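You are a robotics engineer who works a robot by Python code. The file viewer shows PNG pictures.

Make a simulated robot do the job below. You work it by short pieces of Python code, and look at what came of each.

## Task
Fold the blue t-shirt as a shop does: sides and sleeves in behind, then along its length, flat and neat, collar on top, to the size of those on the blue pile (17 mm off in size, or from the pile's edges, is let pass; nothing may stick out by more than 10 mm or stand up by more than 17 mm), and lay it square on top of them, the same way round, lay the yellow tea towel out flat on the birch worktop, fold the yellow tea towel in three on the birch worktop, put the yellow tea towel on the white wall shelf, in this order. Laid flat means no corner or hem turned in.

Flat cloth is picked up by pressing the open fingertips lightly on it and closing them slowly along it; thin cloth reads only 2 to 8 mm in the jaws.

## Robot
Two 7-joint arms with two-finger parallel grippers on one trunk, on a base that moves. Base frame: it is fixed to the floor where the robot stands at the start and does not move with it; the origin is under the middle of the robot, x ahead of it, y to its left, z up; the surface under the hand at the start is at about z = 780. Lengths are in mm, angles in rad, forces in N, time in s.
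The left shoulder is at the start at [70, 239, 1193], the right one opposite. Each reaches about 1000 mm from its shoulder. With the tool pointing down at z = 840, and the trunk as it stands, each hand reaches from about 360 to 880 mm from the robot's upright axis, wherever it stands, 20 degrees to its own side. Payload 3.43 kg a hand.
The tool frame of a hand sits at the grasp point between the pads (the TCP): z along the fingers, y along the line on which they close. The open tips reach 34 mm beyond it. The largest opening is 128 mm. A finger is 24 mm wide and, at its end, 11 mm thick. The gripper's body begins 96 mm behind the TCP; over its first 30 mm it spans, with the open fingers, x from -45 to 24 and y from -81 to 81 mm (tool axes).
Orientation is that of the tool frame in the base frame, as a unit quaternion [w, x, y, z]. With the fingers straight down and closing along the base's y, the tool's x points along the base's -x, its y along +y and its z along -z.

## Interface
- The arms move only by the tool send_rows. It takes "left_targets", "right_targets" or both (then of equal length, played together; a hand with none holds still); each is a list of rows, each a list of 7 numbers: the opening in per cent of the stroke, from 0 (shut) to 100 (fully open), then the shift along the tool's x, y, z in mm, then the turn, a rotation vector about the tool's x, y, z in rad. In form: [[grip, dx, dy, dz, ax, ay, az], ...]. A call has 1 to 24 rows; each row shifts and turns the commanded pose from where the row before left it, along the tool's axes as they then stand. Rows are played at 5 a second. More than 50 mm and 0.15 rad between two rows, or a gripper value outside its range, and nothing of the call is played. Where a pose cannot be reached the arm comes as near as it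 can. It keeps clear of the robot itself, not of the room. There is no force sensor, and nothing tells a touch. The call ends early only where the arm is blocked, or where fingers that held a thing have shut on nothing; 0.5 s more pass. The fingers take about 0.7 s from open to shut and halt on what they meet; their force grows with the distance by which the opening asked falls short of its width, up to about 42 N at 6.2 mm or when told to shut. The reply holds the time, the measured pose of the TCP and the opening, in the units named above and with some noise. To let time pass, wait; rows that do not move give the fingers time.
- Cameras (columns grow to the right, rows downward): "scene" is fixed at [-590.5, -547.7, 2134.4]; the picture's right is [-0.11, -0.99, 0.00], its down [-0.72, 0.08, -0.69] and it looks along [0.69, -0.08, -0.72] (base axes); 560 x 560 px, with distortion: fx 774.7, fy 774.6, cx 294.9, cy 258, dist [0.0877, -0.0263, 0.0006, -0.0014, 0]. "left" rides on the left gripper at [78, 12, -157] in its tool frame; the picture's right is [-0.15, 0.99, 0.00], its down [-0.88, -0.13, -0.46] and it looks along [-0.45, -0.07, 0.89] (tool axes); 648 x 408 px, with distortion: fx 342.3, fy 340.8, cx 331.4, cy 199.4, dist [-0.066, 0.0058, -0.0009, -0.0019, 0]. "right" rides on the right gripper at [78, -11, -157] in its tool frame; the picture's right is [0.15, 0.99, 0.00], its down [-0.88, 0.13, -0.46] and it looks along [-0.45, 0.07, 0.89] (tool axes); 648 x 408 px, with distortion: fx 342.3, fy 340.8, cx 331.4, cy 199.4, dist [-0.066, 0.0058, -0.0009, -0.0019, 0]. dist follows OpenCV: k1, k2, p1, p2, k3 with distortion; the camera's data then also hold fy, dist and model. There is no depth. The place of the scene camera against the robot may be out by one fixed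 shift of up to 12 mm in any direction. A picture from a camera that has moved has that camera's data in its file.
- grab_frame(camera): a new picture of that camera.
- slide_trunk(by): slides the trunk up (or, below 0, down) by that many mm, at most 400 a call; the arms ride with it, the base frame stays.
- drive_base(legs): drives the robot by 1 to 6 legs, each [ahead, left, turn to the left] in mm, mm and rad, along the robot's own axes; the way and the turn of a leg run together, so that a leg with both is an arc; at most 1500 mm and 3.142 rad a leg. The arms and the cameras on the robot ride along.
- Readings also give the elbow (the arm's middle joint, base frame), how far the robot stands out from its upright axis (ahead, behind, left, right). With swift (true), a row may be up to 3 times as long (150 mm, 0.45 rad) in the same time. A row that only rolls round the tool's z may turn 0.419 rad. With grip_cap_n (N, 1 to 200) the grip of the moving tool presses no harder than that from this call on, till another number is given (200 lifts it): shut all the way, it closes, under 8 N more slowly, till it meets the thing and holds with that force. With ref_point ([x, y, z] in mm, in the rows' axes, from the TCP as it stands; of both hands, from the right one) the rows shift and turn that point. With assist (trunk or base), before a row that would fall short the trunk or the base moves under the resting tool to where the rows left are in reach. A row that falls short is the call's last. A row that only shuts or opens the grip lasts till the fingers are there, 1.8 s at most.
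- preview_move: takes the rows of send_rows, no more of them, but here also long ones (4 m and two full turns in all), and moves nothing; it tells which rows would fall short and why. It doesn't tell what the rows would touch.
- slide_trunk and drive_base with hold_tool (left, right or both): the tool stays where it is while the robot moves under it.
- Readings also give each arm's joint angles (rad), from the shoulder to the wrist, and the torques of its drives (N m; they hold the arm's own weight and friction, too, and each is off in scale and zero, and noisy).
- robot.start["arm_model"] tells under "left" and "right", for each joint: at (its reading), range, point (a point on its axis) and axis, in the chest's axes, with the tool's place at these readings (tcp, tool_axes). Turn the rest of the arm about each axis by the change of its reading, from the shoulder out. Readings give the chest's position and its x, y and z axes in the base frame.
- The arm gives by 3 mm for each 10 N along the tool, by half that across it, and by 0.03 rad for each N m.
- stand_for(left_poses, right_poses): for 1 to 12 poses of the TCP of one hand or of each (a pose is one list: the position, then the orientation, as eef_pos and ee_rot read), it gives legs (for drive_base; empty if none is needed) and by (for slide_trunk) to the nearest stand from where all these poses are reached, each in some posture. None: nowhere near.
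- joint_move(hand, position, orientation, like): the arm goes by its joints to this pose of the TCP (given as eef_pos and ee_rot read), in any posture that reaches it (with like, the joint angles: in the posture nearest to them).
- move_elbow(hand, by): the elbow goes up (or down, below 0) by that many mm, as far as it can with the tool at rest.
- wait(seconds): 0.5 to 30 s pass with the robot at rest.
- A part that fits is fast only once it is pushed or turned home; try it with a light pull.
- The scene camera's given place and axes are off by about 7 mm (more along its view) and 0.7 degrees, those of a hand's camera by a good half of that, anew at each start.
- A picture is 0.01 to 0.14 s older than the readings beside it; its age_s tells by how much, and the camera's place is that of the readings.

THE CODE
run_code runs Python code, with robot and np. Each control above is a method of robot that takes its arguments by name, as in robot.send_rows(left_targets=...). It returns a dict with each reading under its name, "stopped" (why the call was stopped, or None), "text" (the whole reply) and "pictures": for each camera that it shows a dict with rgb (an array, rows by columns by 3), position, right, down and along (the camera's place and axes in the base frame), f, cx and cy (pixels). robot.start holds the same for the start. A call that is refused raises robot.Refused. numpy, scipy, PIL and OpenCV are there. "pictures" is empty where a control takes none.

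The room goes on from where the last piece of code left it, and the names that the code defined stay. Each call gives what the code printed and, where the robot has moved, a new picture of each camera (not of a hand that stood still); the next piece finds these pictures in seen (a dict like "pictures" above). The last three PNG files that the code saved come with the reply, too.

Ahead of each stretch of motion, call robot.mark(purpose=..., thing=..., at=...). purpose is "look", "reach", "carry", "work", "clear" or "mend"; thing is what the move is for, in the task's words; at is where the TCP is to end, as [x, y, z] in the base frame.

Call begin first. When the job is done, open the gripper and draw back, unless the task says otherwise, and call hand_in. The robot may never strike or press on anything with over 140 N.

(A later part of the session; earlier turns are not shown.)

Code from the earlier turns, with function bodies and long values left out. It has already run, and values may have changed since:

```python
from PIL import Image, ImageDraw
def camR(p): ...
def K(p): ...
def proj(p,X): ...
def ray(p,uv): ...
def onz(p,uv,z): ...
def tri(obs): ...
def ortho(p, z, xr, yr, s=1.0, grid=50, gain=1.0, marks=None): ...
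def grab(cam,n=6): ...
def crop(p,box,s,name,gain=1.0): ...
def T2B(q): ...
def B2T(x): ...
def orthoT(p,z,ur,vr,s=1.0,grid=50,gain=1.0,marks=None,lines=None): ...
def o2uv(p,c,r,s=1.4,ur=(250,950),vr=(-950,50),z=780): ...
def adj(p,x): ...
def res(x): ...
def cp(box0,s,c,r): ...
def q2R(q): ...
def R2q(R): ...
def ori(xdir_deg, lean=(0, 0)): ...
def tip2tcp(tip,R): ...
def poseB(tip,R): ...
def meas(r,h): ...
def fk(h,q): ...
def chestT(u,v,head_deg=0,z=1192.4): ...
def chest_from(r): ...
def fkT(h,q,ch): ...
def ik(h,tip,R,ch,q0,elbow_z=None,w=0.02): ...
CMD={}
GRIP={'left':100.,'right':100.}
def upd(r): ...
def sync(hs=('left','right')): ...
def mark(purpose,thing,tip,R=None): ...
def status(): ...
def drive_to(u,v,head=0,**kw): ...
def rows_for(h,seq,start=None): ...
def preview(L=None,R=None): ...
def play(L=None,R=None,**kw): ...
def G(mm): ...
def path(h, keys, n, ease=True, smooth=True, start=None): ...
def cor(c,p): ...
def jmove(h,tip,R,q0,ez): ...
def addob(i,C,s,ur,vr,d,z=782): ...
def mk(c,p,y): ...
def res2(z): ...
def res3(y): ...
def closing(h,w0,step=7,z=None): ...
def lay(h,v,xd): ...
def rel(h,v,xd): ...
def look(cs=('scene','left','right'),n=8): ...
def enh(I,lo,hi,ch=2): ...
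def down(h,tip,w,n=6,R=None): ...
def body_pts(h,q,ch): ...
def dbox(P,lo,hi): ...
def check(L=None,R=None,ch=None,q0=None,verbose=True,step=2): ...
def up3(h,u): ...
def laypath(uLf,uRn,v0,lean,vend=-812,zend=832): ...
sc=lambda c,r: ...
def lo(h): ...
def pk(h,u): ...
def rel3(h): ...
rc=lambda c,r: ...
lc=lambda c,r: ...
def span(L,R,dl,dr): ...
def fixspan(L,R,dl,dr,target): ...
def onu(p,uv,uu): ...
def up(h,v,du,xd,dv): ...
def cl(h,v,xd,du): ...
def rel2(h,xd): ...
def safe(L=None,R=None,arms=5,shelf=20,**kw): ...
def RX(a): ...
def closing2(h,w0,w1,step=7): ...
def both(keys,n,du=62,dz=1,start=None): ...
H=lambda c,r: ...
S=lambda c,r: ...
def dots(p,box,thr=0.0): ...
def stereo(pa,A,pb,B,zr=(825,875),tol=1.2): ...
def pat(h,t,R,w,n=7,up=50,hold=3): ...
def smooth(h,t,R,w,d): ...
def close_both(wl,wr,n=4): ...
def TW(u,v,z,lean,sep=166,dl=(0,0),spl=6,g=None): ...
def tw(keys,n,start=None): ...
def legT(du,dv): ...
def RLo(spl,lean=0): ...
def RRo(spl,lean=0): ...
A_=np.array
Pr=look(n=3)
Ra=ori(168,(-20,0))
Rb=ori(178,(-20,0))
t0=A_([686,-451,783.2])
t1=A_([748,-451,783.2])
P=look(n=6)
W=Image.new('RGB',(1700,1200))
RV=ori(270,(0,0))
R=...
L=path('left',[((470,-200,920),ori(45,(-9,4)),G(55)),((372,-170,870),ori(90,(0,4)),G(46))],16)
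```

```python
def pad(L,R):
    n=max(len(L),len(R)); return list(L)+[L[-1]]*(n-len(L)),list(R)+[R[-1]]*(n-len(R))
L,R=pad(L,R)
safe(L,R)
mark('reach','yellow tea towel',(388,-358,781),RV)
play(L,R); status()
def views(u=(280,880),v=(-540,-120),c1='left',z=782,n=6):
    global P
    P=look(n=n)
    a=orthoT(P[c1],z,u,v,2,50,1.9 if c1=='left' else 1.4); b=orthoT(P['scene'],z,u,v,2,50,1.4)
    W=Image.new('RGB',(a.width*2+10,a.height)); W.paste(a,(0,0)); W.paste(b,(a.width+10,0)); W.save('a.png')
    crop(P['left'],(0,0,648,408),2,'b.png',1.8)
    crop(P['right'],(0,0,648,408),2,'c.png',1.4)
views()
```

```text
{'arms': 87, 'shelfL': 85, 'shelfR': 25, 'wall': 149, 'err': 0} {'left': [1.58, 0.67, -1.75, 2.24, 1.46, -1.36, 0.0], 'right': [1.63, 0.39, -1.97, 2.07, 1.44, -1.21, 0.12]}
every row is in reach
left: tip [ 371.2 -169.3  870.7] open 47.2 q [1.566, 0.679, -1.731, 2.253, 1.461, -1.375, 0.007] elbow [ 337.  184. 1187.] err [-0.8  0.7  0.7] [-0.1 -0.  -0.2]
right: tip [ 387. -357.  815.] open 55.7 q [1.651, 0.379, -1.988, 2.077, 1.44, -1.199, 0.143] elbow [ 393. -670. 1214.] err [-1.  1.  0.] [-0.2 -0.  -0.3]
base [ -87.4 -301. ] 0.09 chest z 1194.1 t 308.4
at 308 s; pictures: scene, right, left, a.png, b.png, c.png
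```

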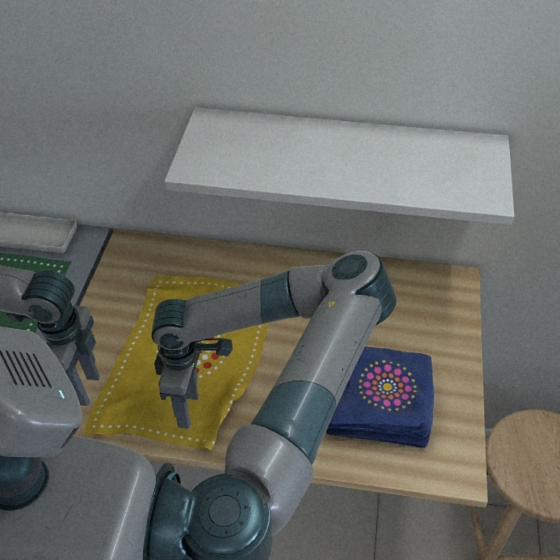

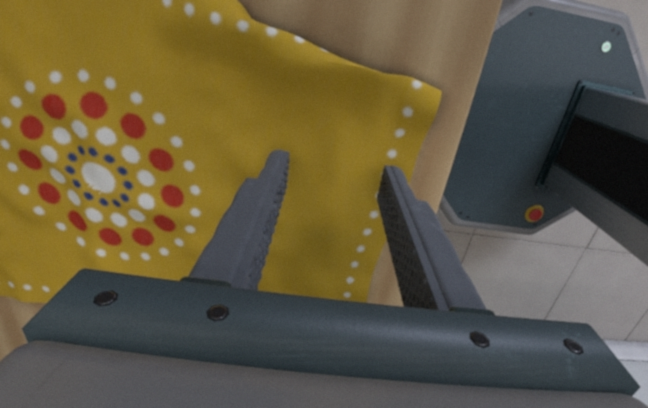

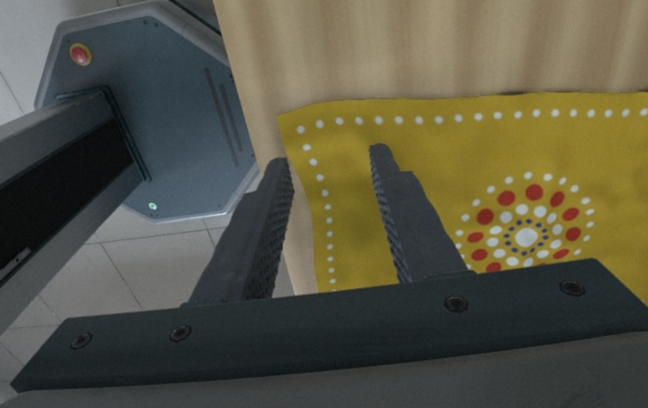

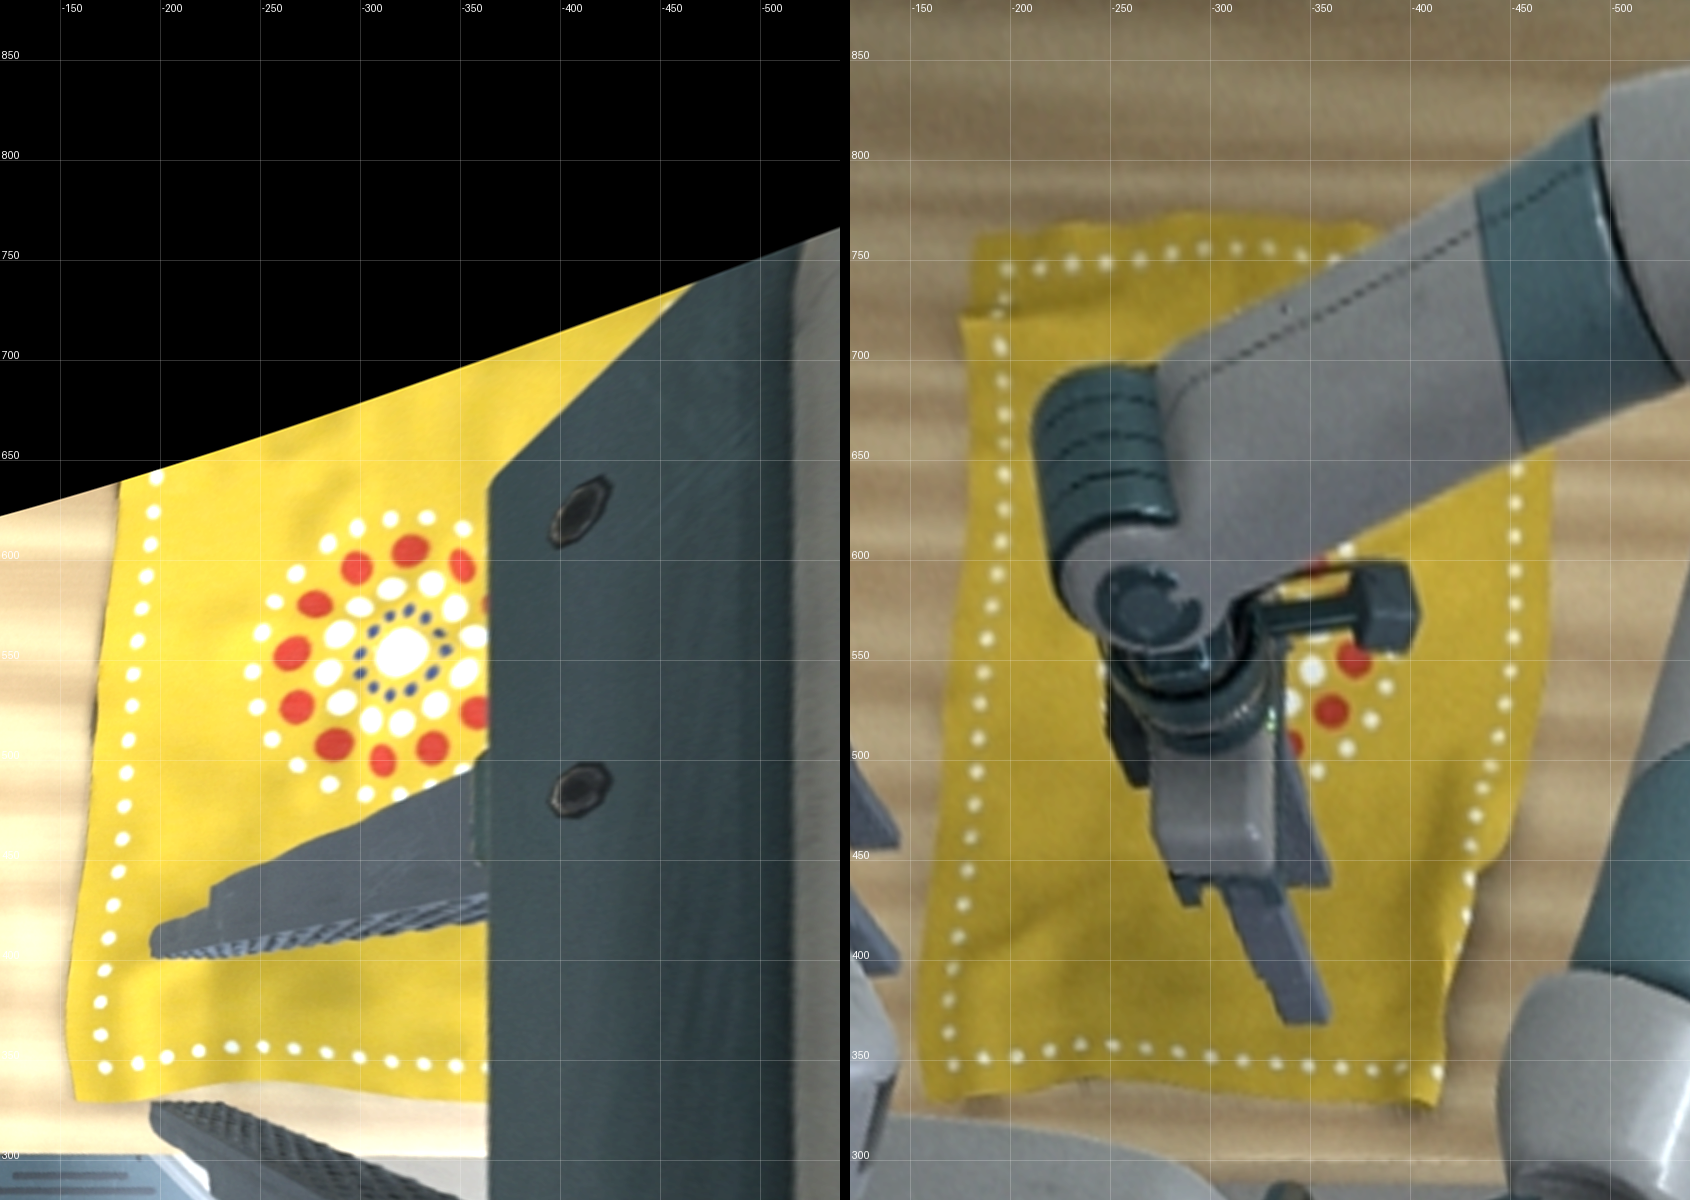

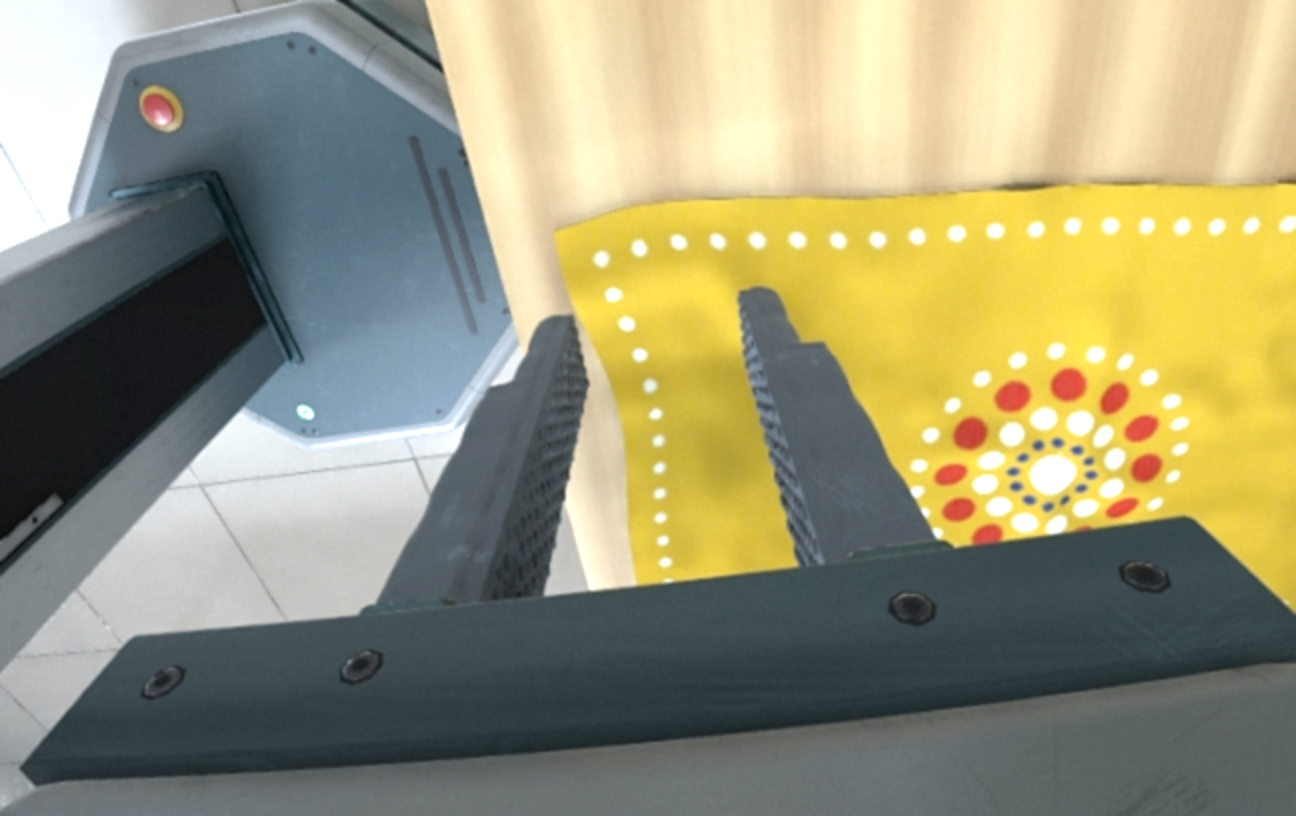

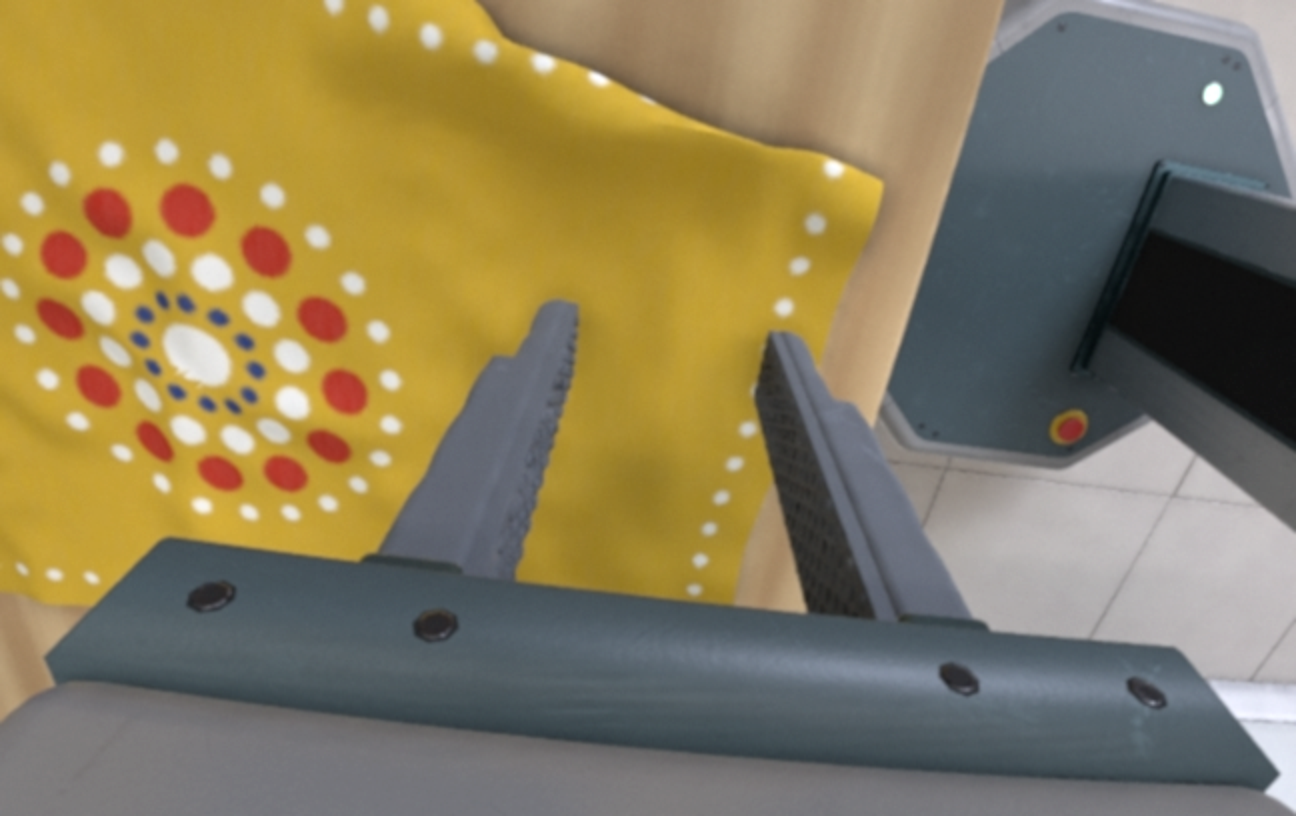

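```python
t0=A_([388,-358,779.8])
R=[(t0+[0,0,z],RV,G(57)) for z in (22,10,3,0)]
R+=path('right',[(t0+[0,52,0],None,None)],7,start=R[-1])
safe(None,R)
mark('work','yellow tea towel',R[-1][0],RV)
play(R=R); status()
views(u=(280,620),c1='right')
```

```text
{'arms': 52, 'shelfL': 244, 'shelfR': 180, 'wall': 426, 'err': 0} {'left': [1.57, 0.68, -1.73, 2.25, 1.46, -1.38, 0.01], 'right': [1.57, 0.25, -1.99, 1.96, 1.41, -1.18, 0.17]}
every row is in reach
left: tip [ 371.2 -169.2  870.7] open 47.2 q [1.564, 0.679, -1.731, 2.251, 1.457, -1.374, 0.005] elbow [ 337.  184. 1188.] err [-0.8  0.8  0.7] [-0.1 -0.  -0.2]
right: tip [ 387.5 -305.7  781.8] open 55.7 q [1.58, 0.248, -1.991, 1.965, 1.408, -1.187, 0.182] elbow [ 406. -615. 1186.] err [-0.5  0.3  2. ] [-0.3  0.1 -0.3]
base [ -87.4 -301. ] 0.09 chest z 1195.3 t 310.9
at 311 s; pictures: scene, right, a.png, b.png, c.png
```

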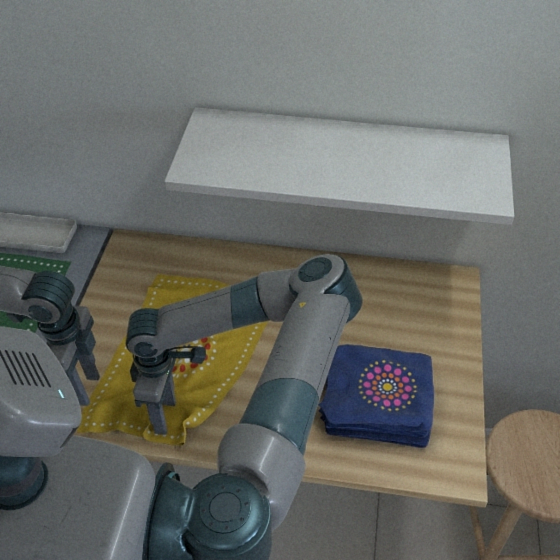

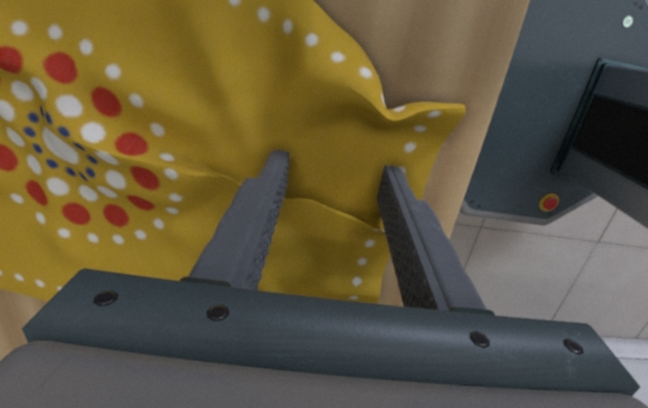

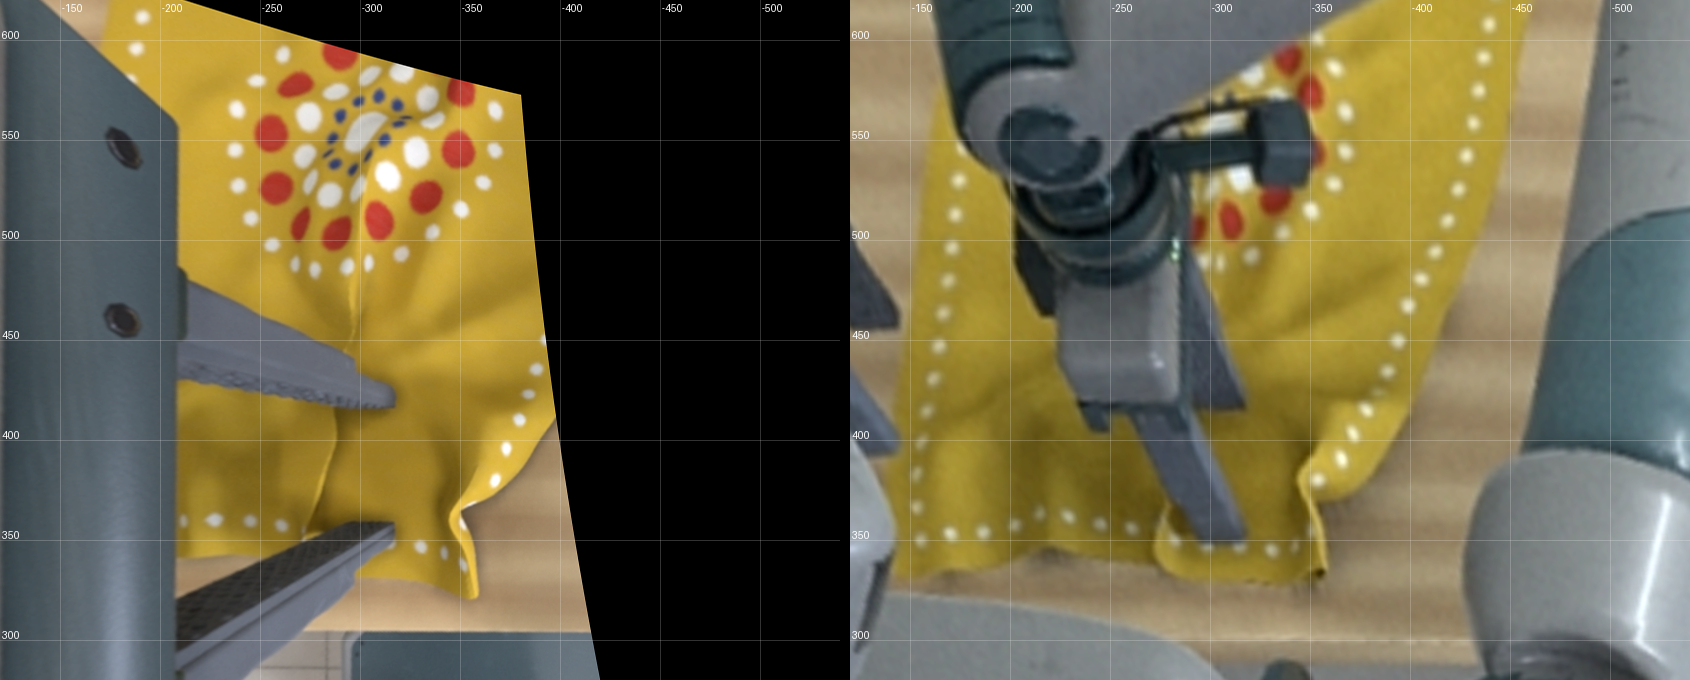

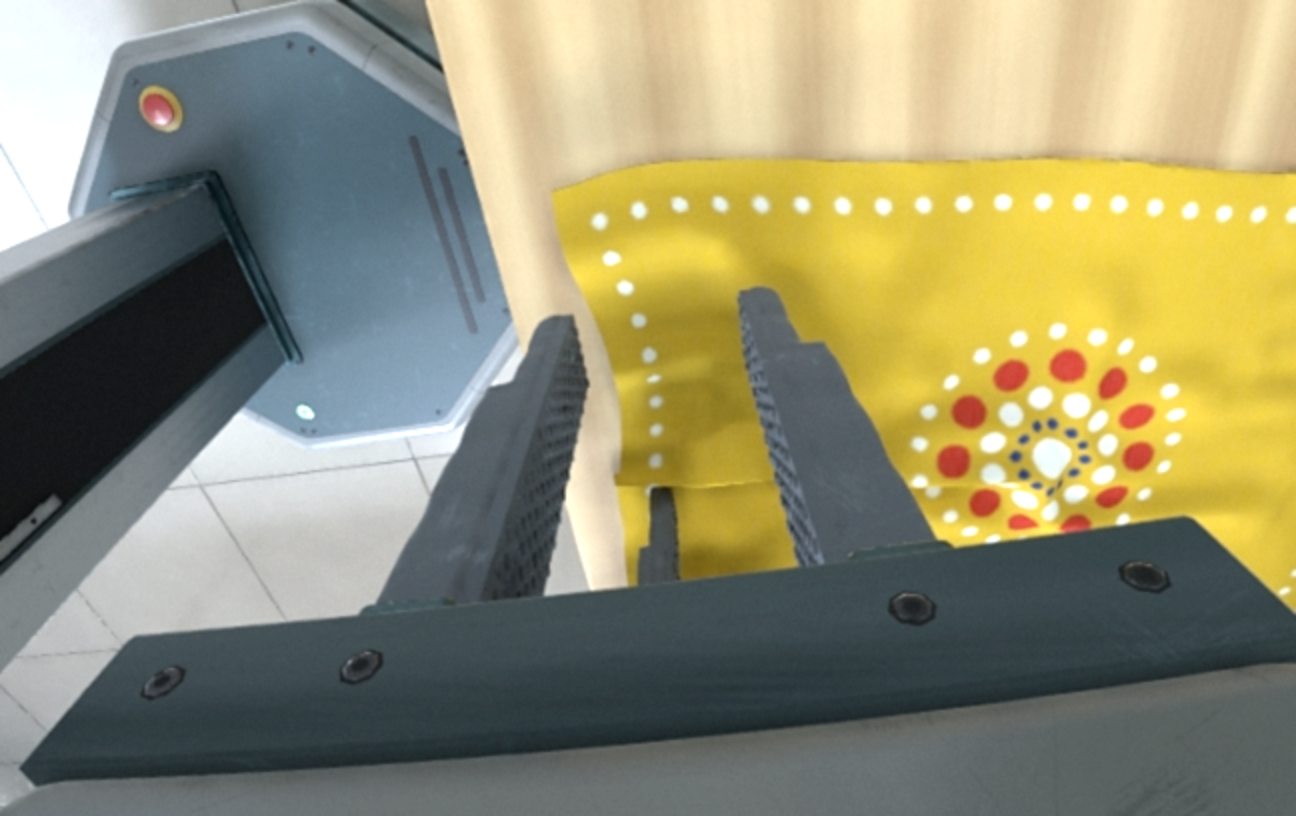

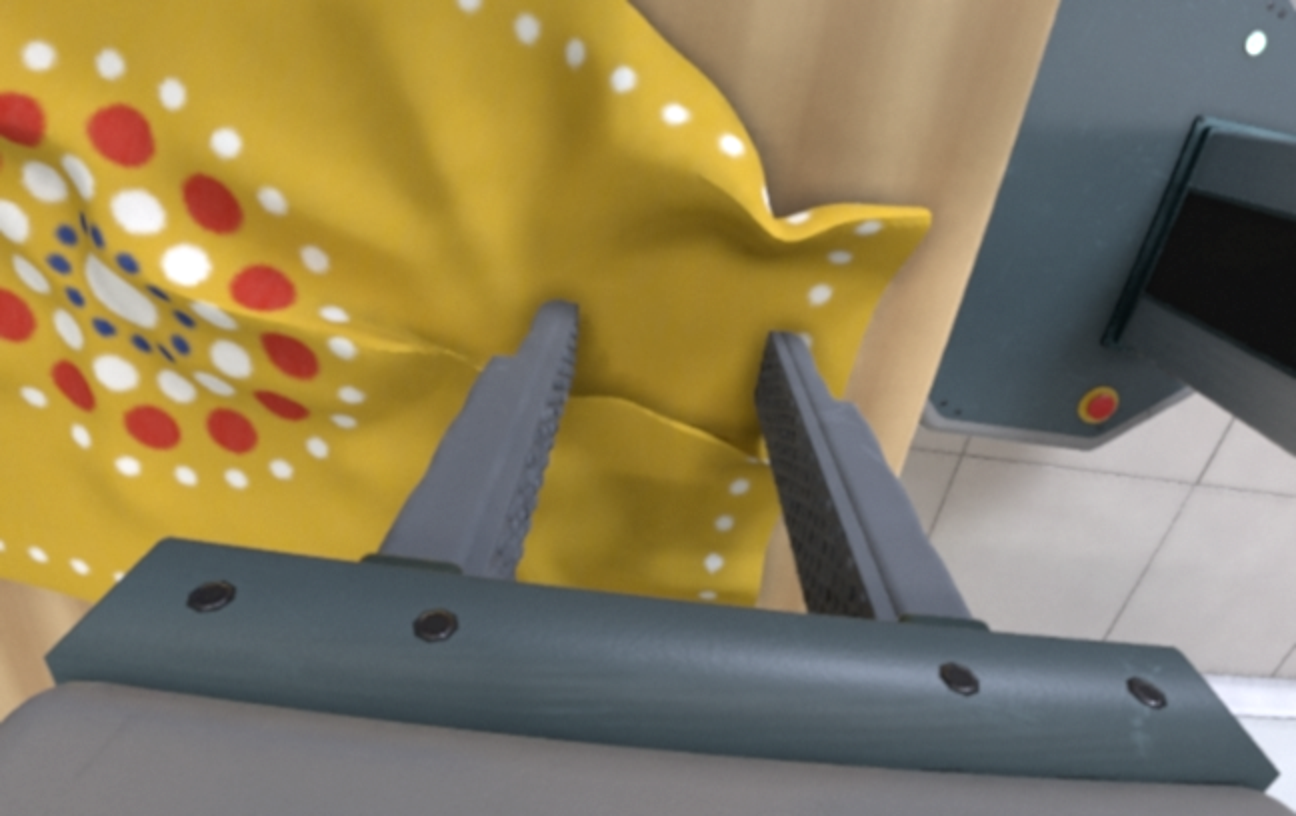

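```python
P=look(n=16)
crop(P['right'],(330,50,490,190),7,'a.png',1.5)
crop(P['scene'],(140,400,220,460),14,'b.png',1.5)
crop(Pr['right'],(200,80,460,260),4.5,'c.png',1.5)
print({c:B2T(P[c]['position']).round() for c in P})
```

```text
{'scene': array([-434., -682., 2131.]), 'left': array([ 383.,  -80., 1054.]), 'right': array([ 401., -385.,  974.])}
at 311 s; pictures: a.png, b.png, c.png
```

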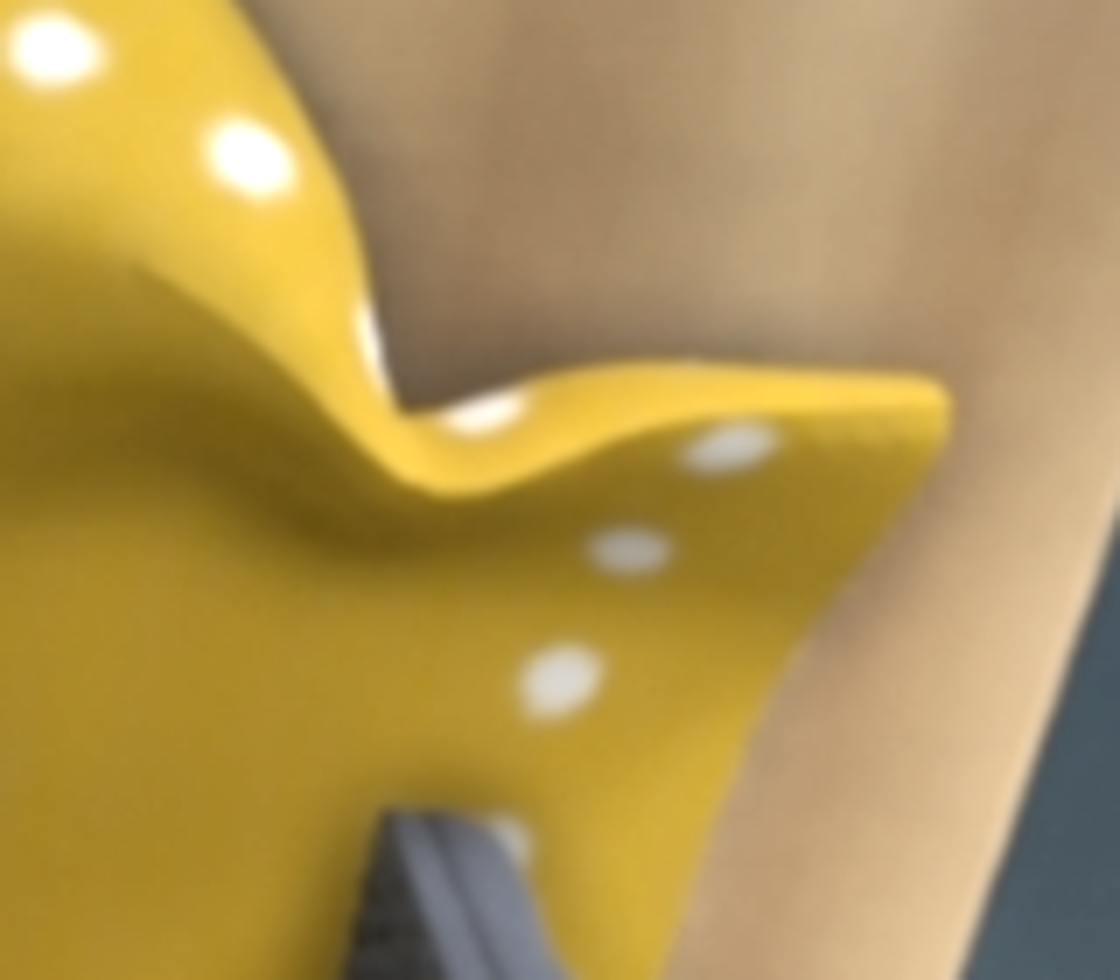

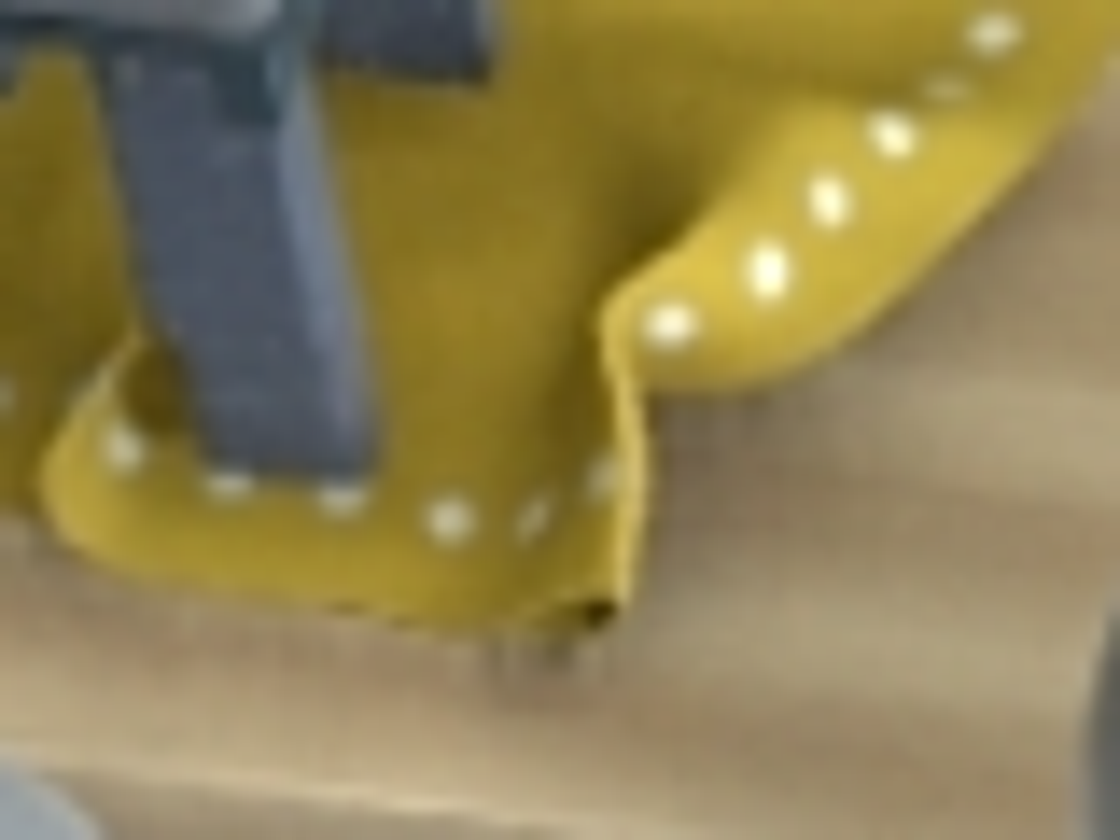

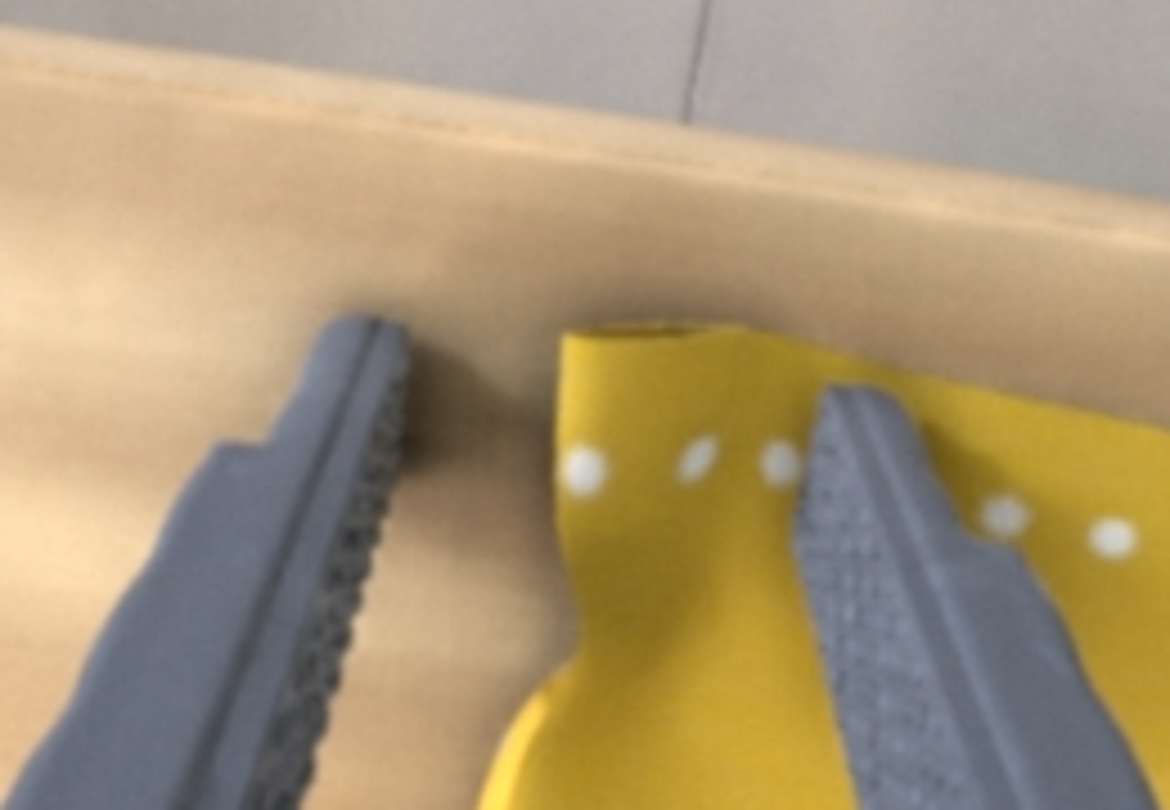

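```python
t1=A_([386,-391,779.8])
R=path('right',[(t1,None,None)],9)
mark('mend','yellow tea towel',t1,RV)
RS=ori(270,(0,-5)); LP=ori(90,(0,36))
R+=[(t1+[0,0,10],RV,G(57))]
R+=path('right',[((378,-410,830),RV,G(45)),((350,-478,822),RS,G(8))],7,start=R[-1])
L=[(CMD['left'][0],CMD['left'][1],GRIP['left'])]*8+path('left',[((355,-290,850),ori(90,(0,24)),G(20)),((349,-368,822),LP,G(8))],9)
L,R=pad(L,R)
safe(L,R)
play(L,R); status()
views(u=(280,620),c1='right',n=10)
```

```text
{'arms': 56, 'shelfL': 241, 'shelfR': 181, 'wall': 427, 'err': 0} {'left': [1.22, 0.53, -1.64, 2.17, 1.12, -0.92, 0.11], 'right': [1.68, 0.76, -2.07, 2.3, 1.35, -1.12, -0.02]}
every row is in reach
left: tip [ 347.9 -367.8  823.2] open 8.3 q [1.237, 0.532, -1.648, 2.185, 1.119, -0.913, 0.122] elbow [ 348.  129. 1066.] err [-1.1  0.2  1.2] [-0.2  0.  -0.1]
right: tip [ 349.3 -476.1  822. ] open 8.2 q [1.688, 0.756, -2.063, 2.313, 1.344, -1.124, 0.009] elbow [ 315. -813. 1218.] err [-0.7  1.9  0. ] [ 0.1  0.1 -0. ]
base [ -87.4 -301. ] 0.09 chest z 1194.3 t 316.0
at 316 s; pictures: scene, right, left, a.png, b.png, c.png
```

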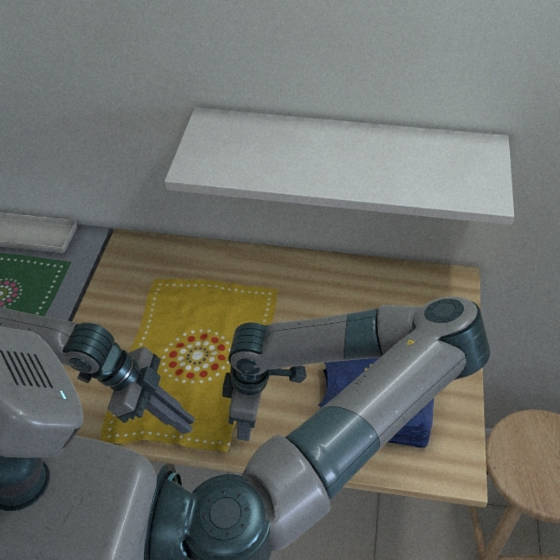

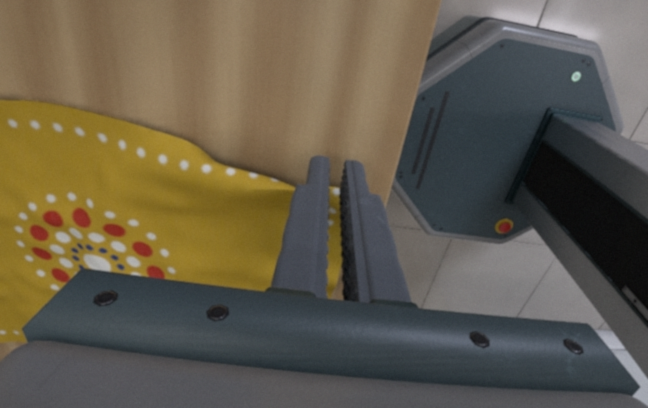

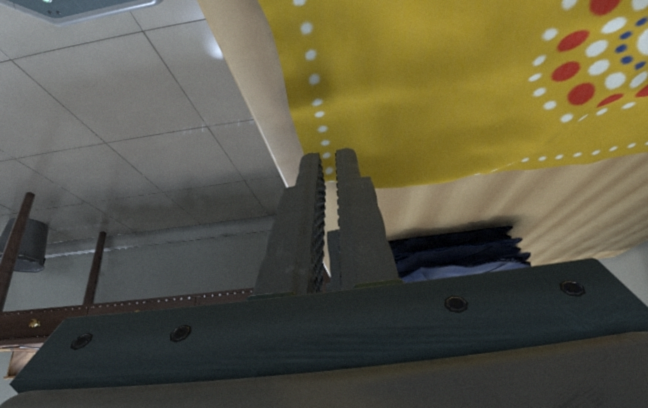

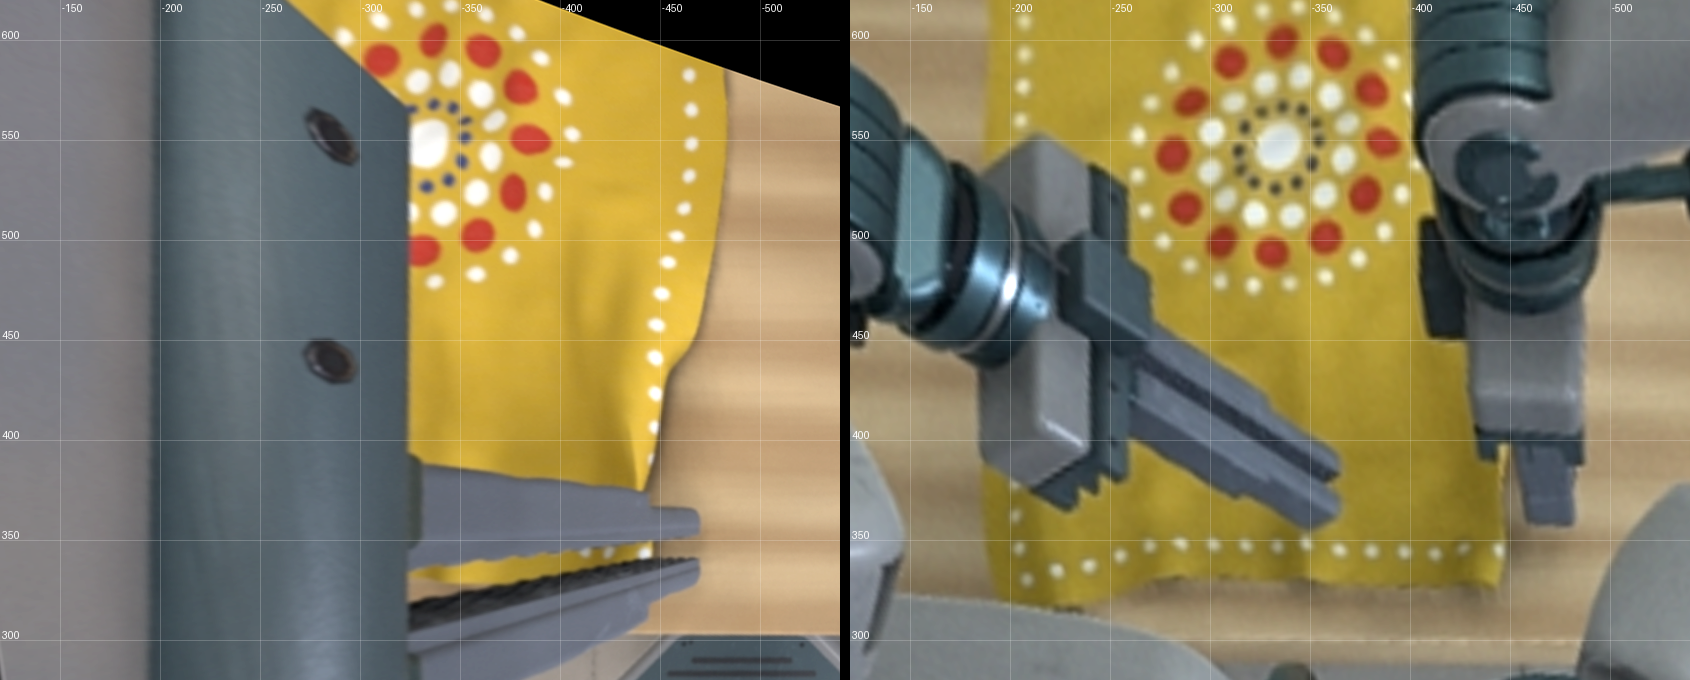

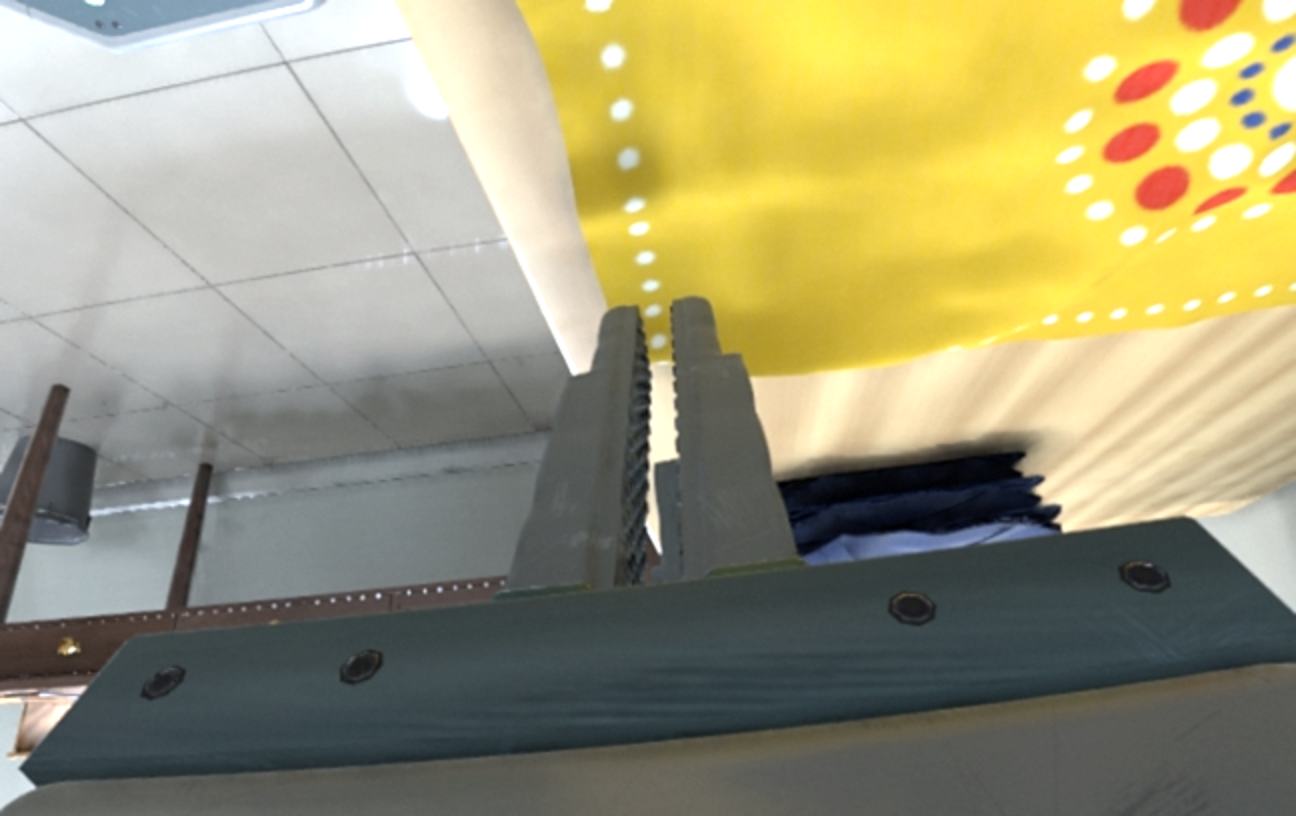

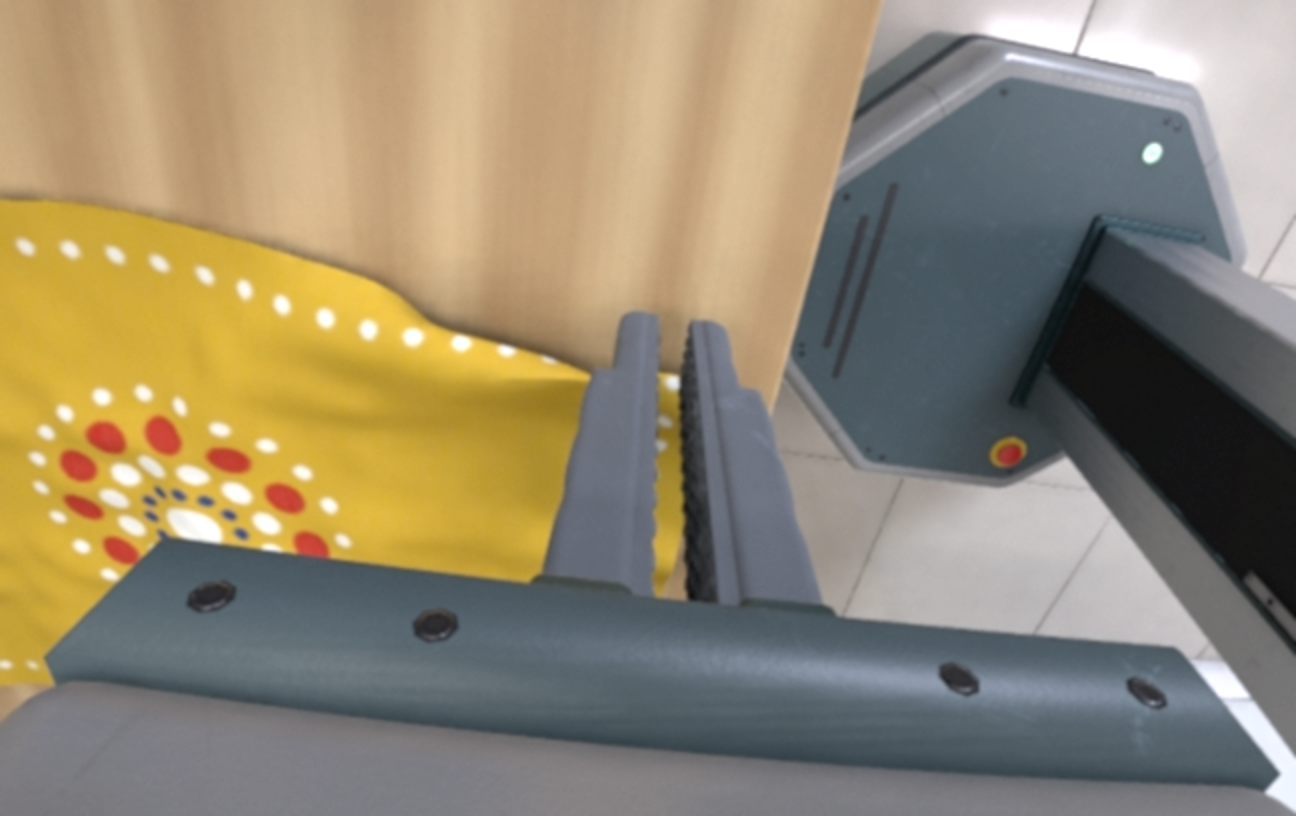

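```python
LP=ori(90,(0,28)); RS=ori(270,(0,-12))
t0=A_([388,-402,785.3])
L=path('left',[(t0+[-8,6,26],LP,G(52)),(t0+[0,0,12],LP,G(57))],4)+[(t0+[0,0,4],LP,G(57)),(t0,LP,G(57))]
L+=path('left',[(t0+[0,52,0],None,None)],7,start=L[-1])
R=[(CMD['right'][0],CMD['right'][1],G(8))]*6+path('right',[((378,-452,826),RS,0)],7)
safe(L,R)
mark('mend','yellow tea towel',L[-1][0],LP)
play(L,R); status()
views(u=(280,520),v=(-520,-260),c1='right',n=12)
a=orthoT(P['right'],790,(300,480),(-480,-300),5,20,1.4); b=orthoT(P['scene'],790,(300,480),(-480,-300),5,20,1.4)
W=Image.new('RGB',(1810,900)); W.paste(a,(0,0)); W.paste(b,(910,0)); W.save('a.png')
```

```text
{'arms': 66, 'shelfL': 244, 'shelfR': 235, 'wall': 428, 'err': 0} {'left': [1.27, 0.48, -1.7, 2.02, 1.21, -0.97, 0.01], 'right': [1.66, 0.77, -2.02, 2.22, 1.41, -1.01, -0.12]}
every row is in reach
left: tip [ 386.9 -349.6  787.2] open 57.3 q [1.276, 0.49, -1.7, 2.04, 1.203, -0.962, 0.016] elbow [ 359.  113. 1077.] err [-1.1  0.4  1.9] [-0.3 -0.  -0.3]
right: tip [ 377.1 -450.4  825.9] open 0.0 q [1.658, 0.77, -2.016, 2.232, 1.391, -1.025, -0.096] elbow [ 311. -817. 1210.] err [-0.9  1.6 -0.1] [-0.1 -0.2 -0.1]
base [ -87.4 -301. ] 0.09 chest z 1195.3 t 319.2
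at 319 s; pictures: scene, right, left, b.png, c.png, a.png
```

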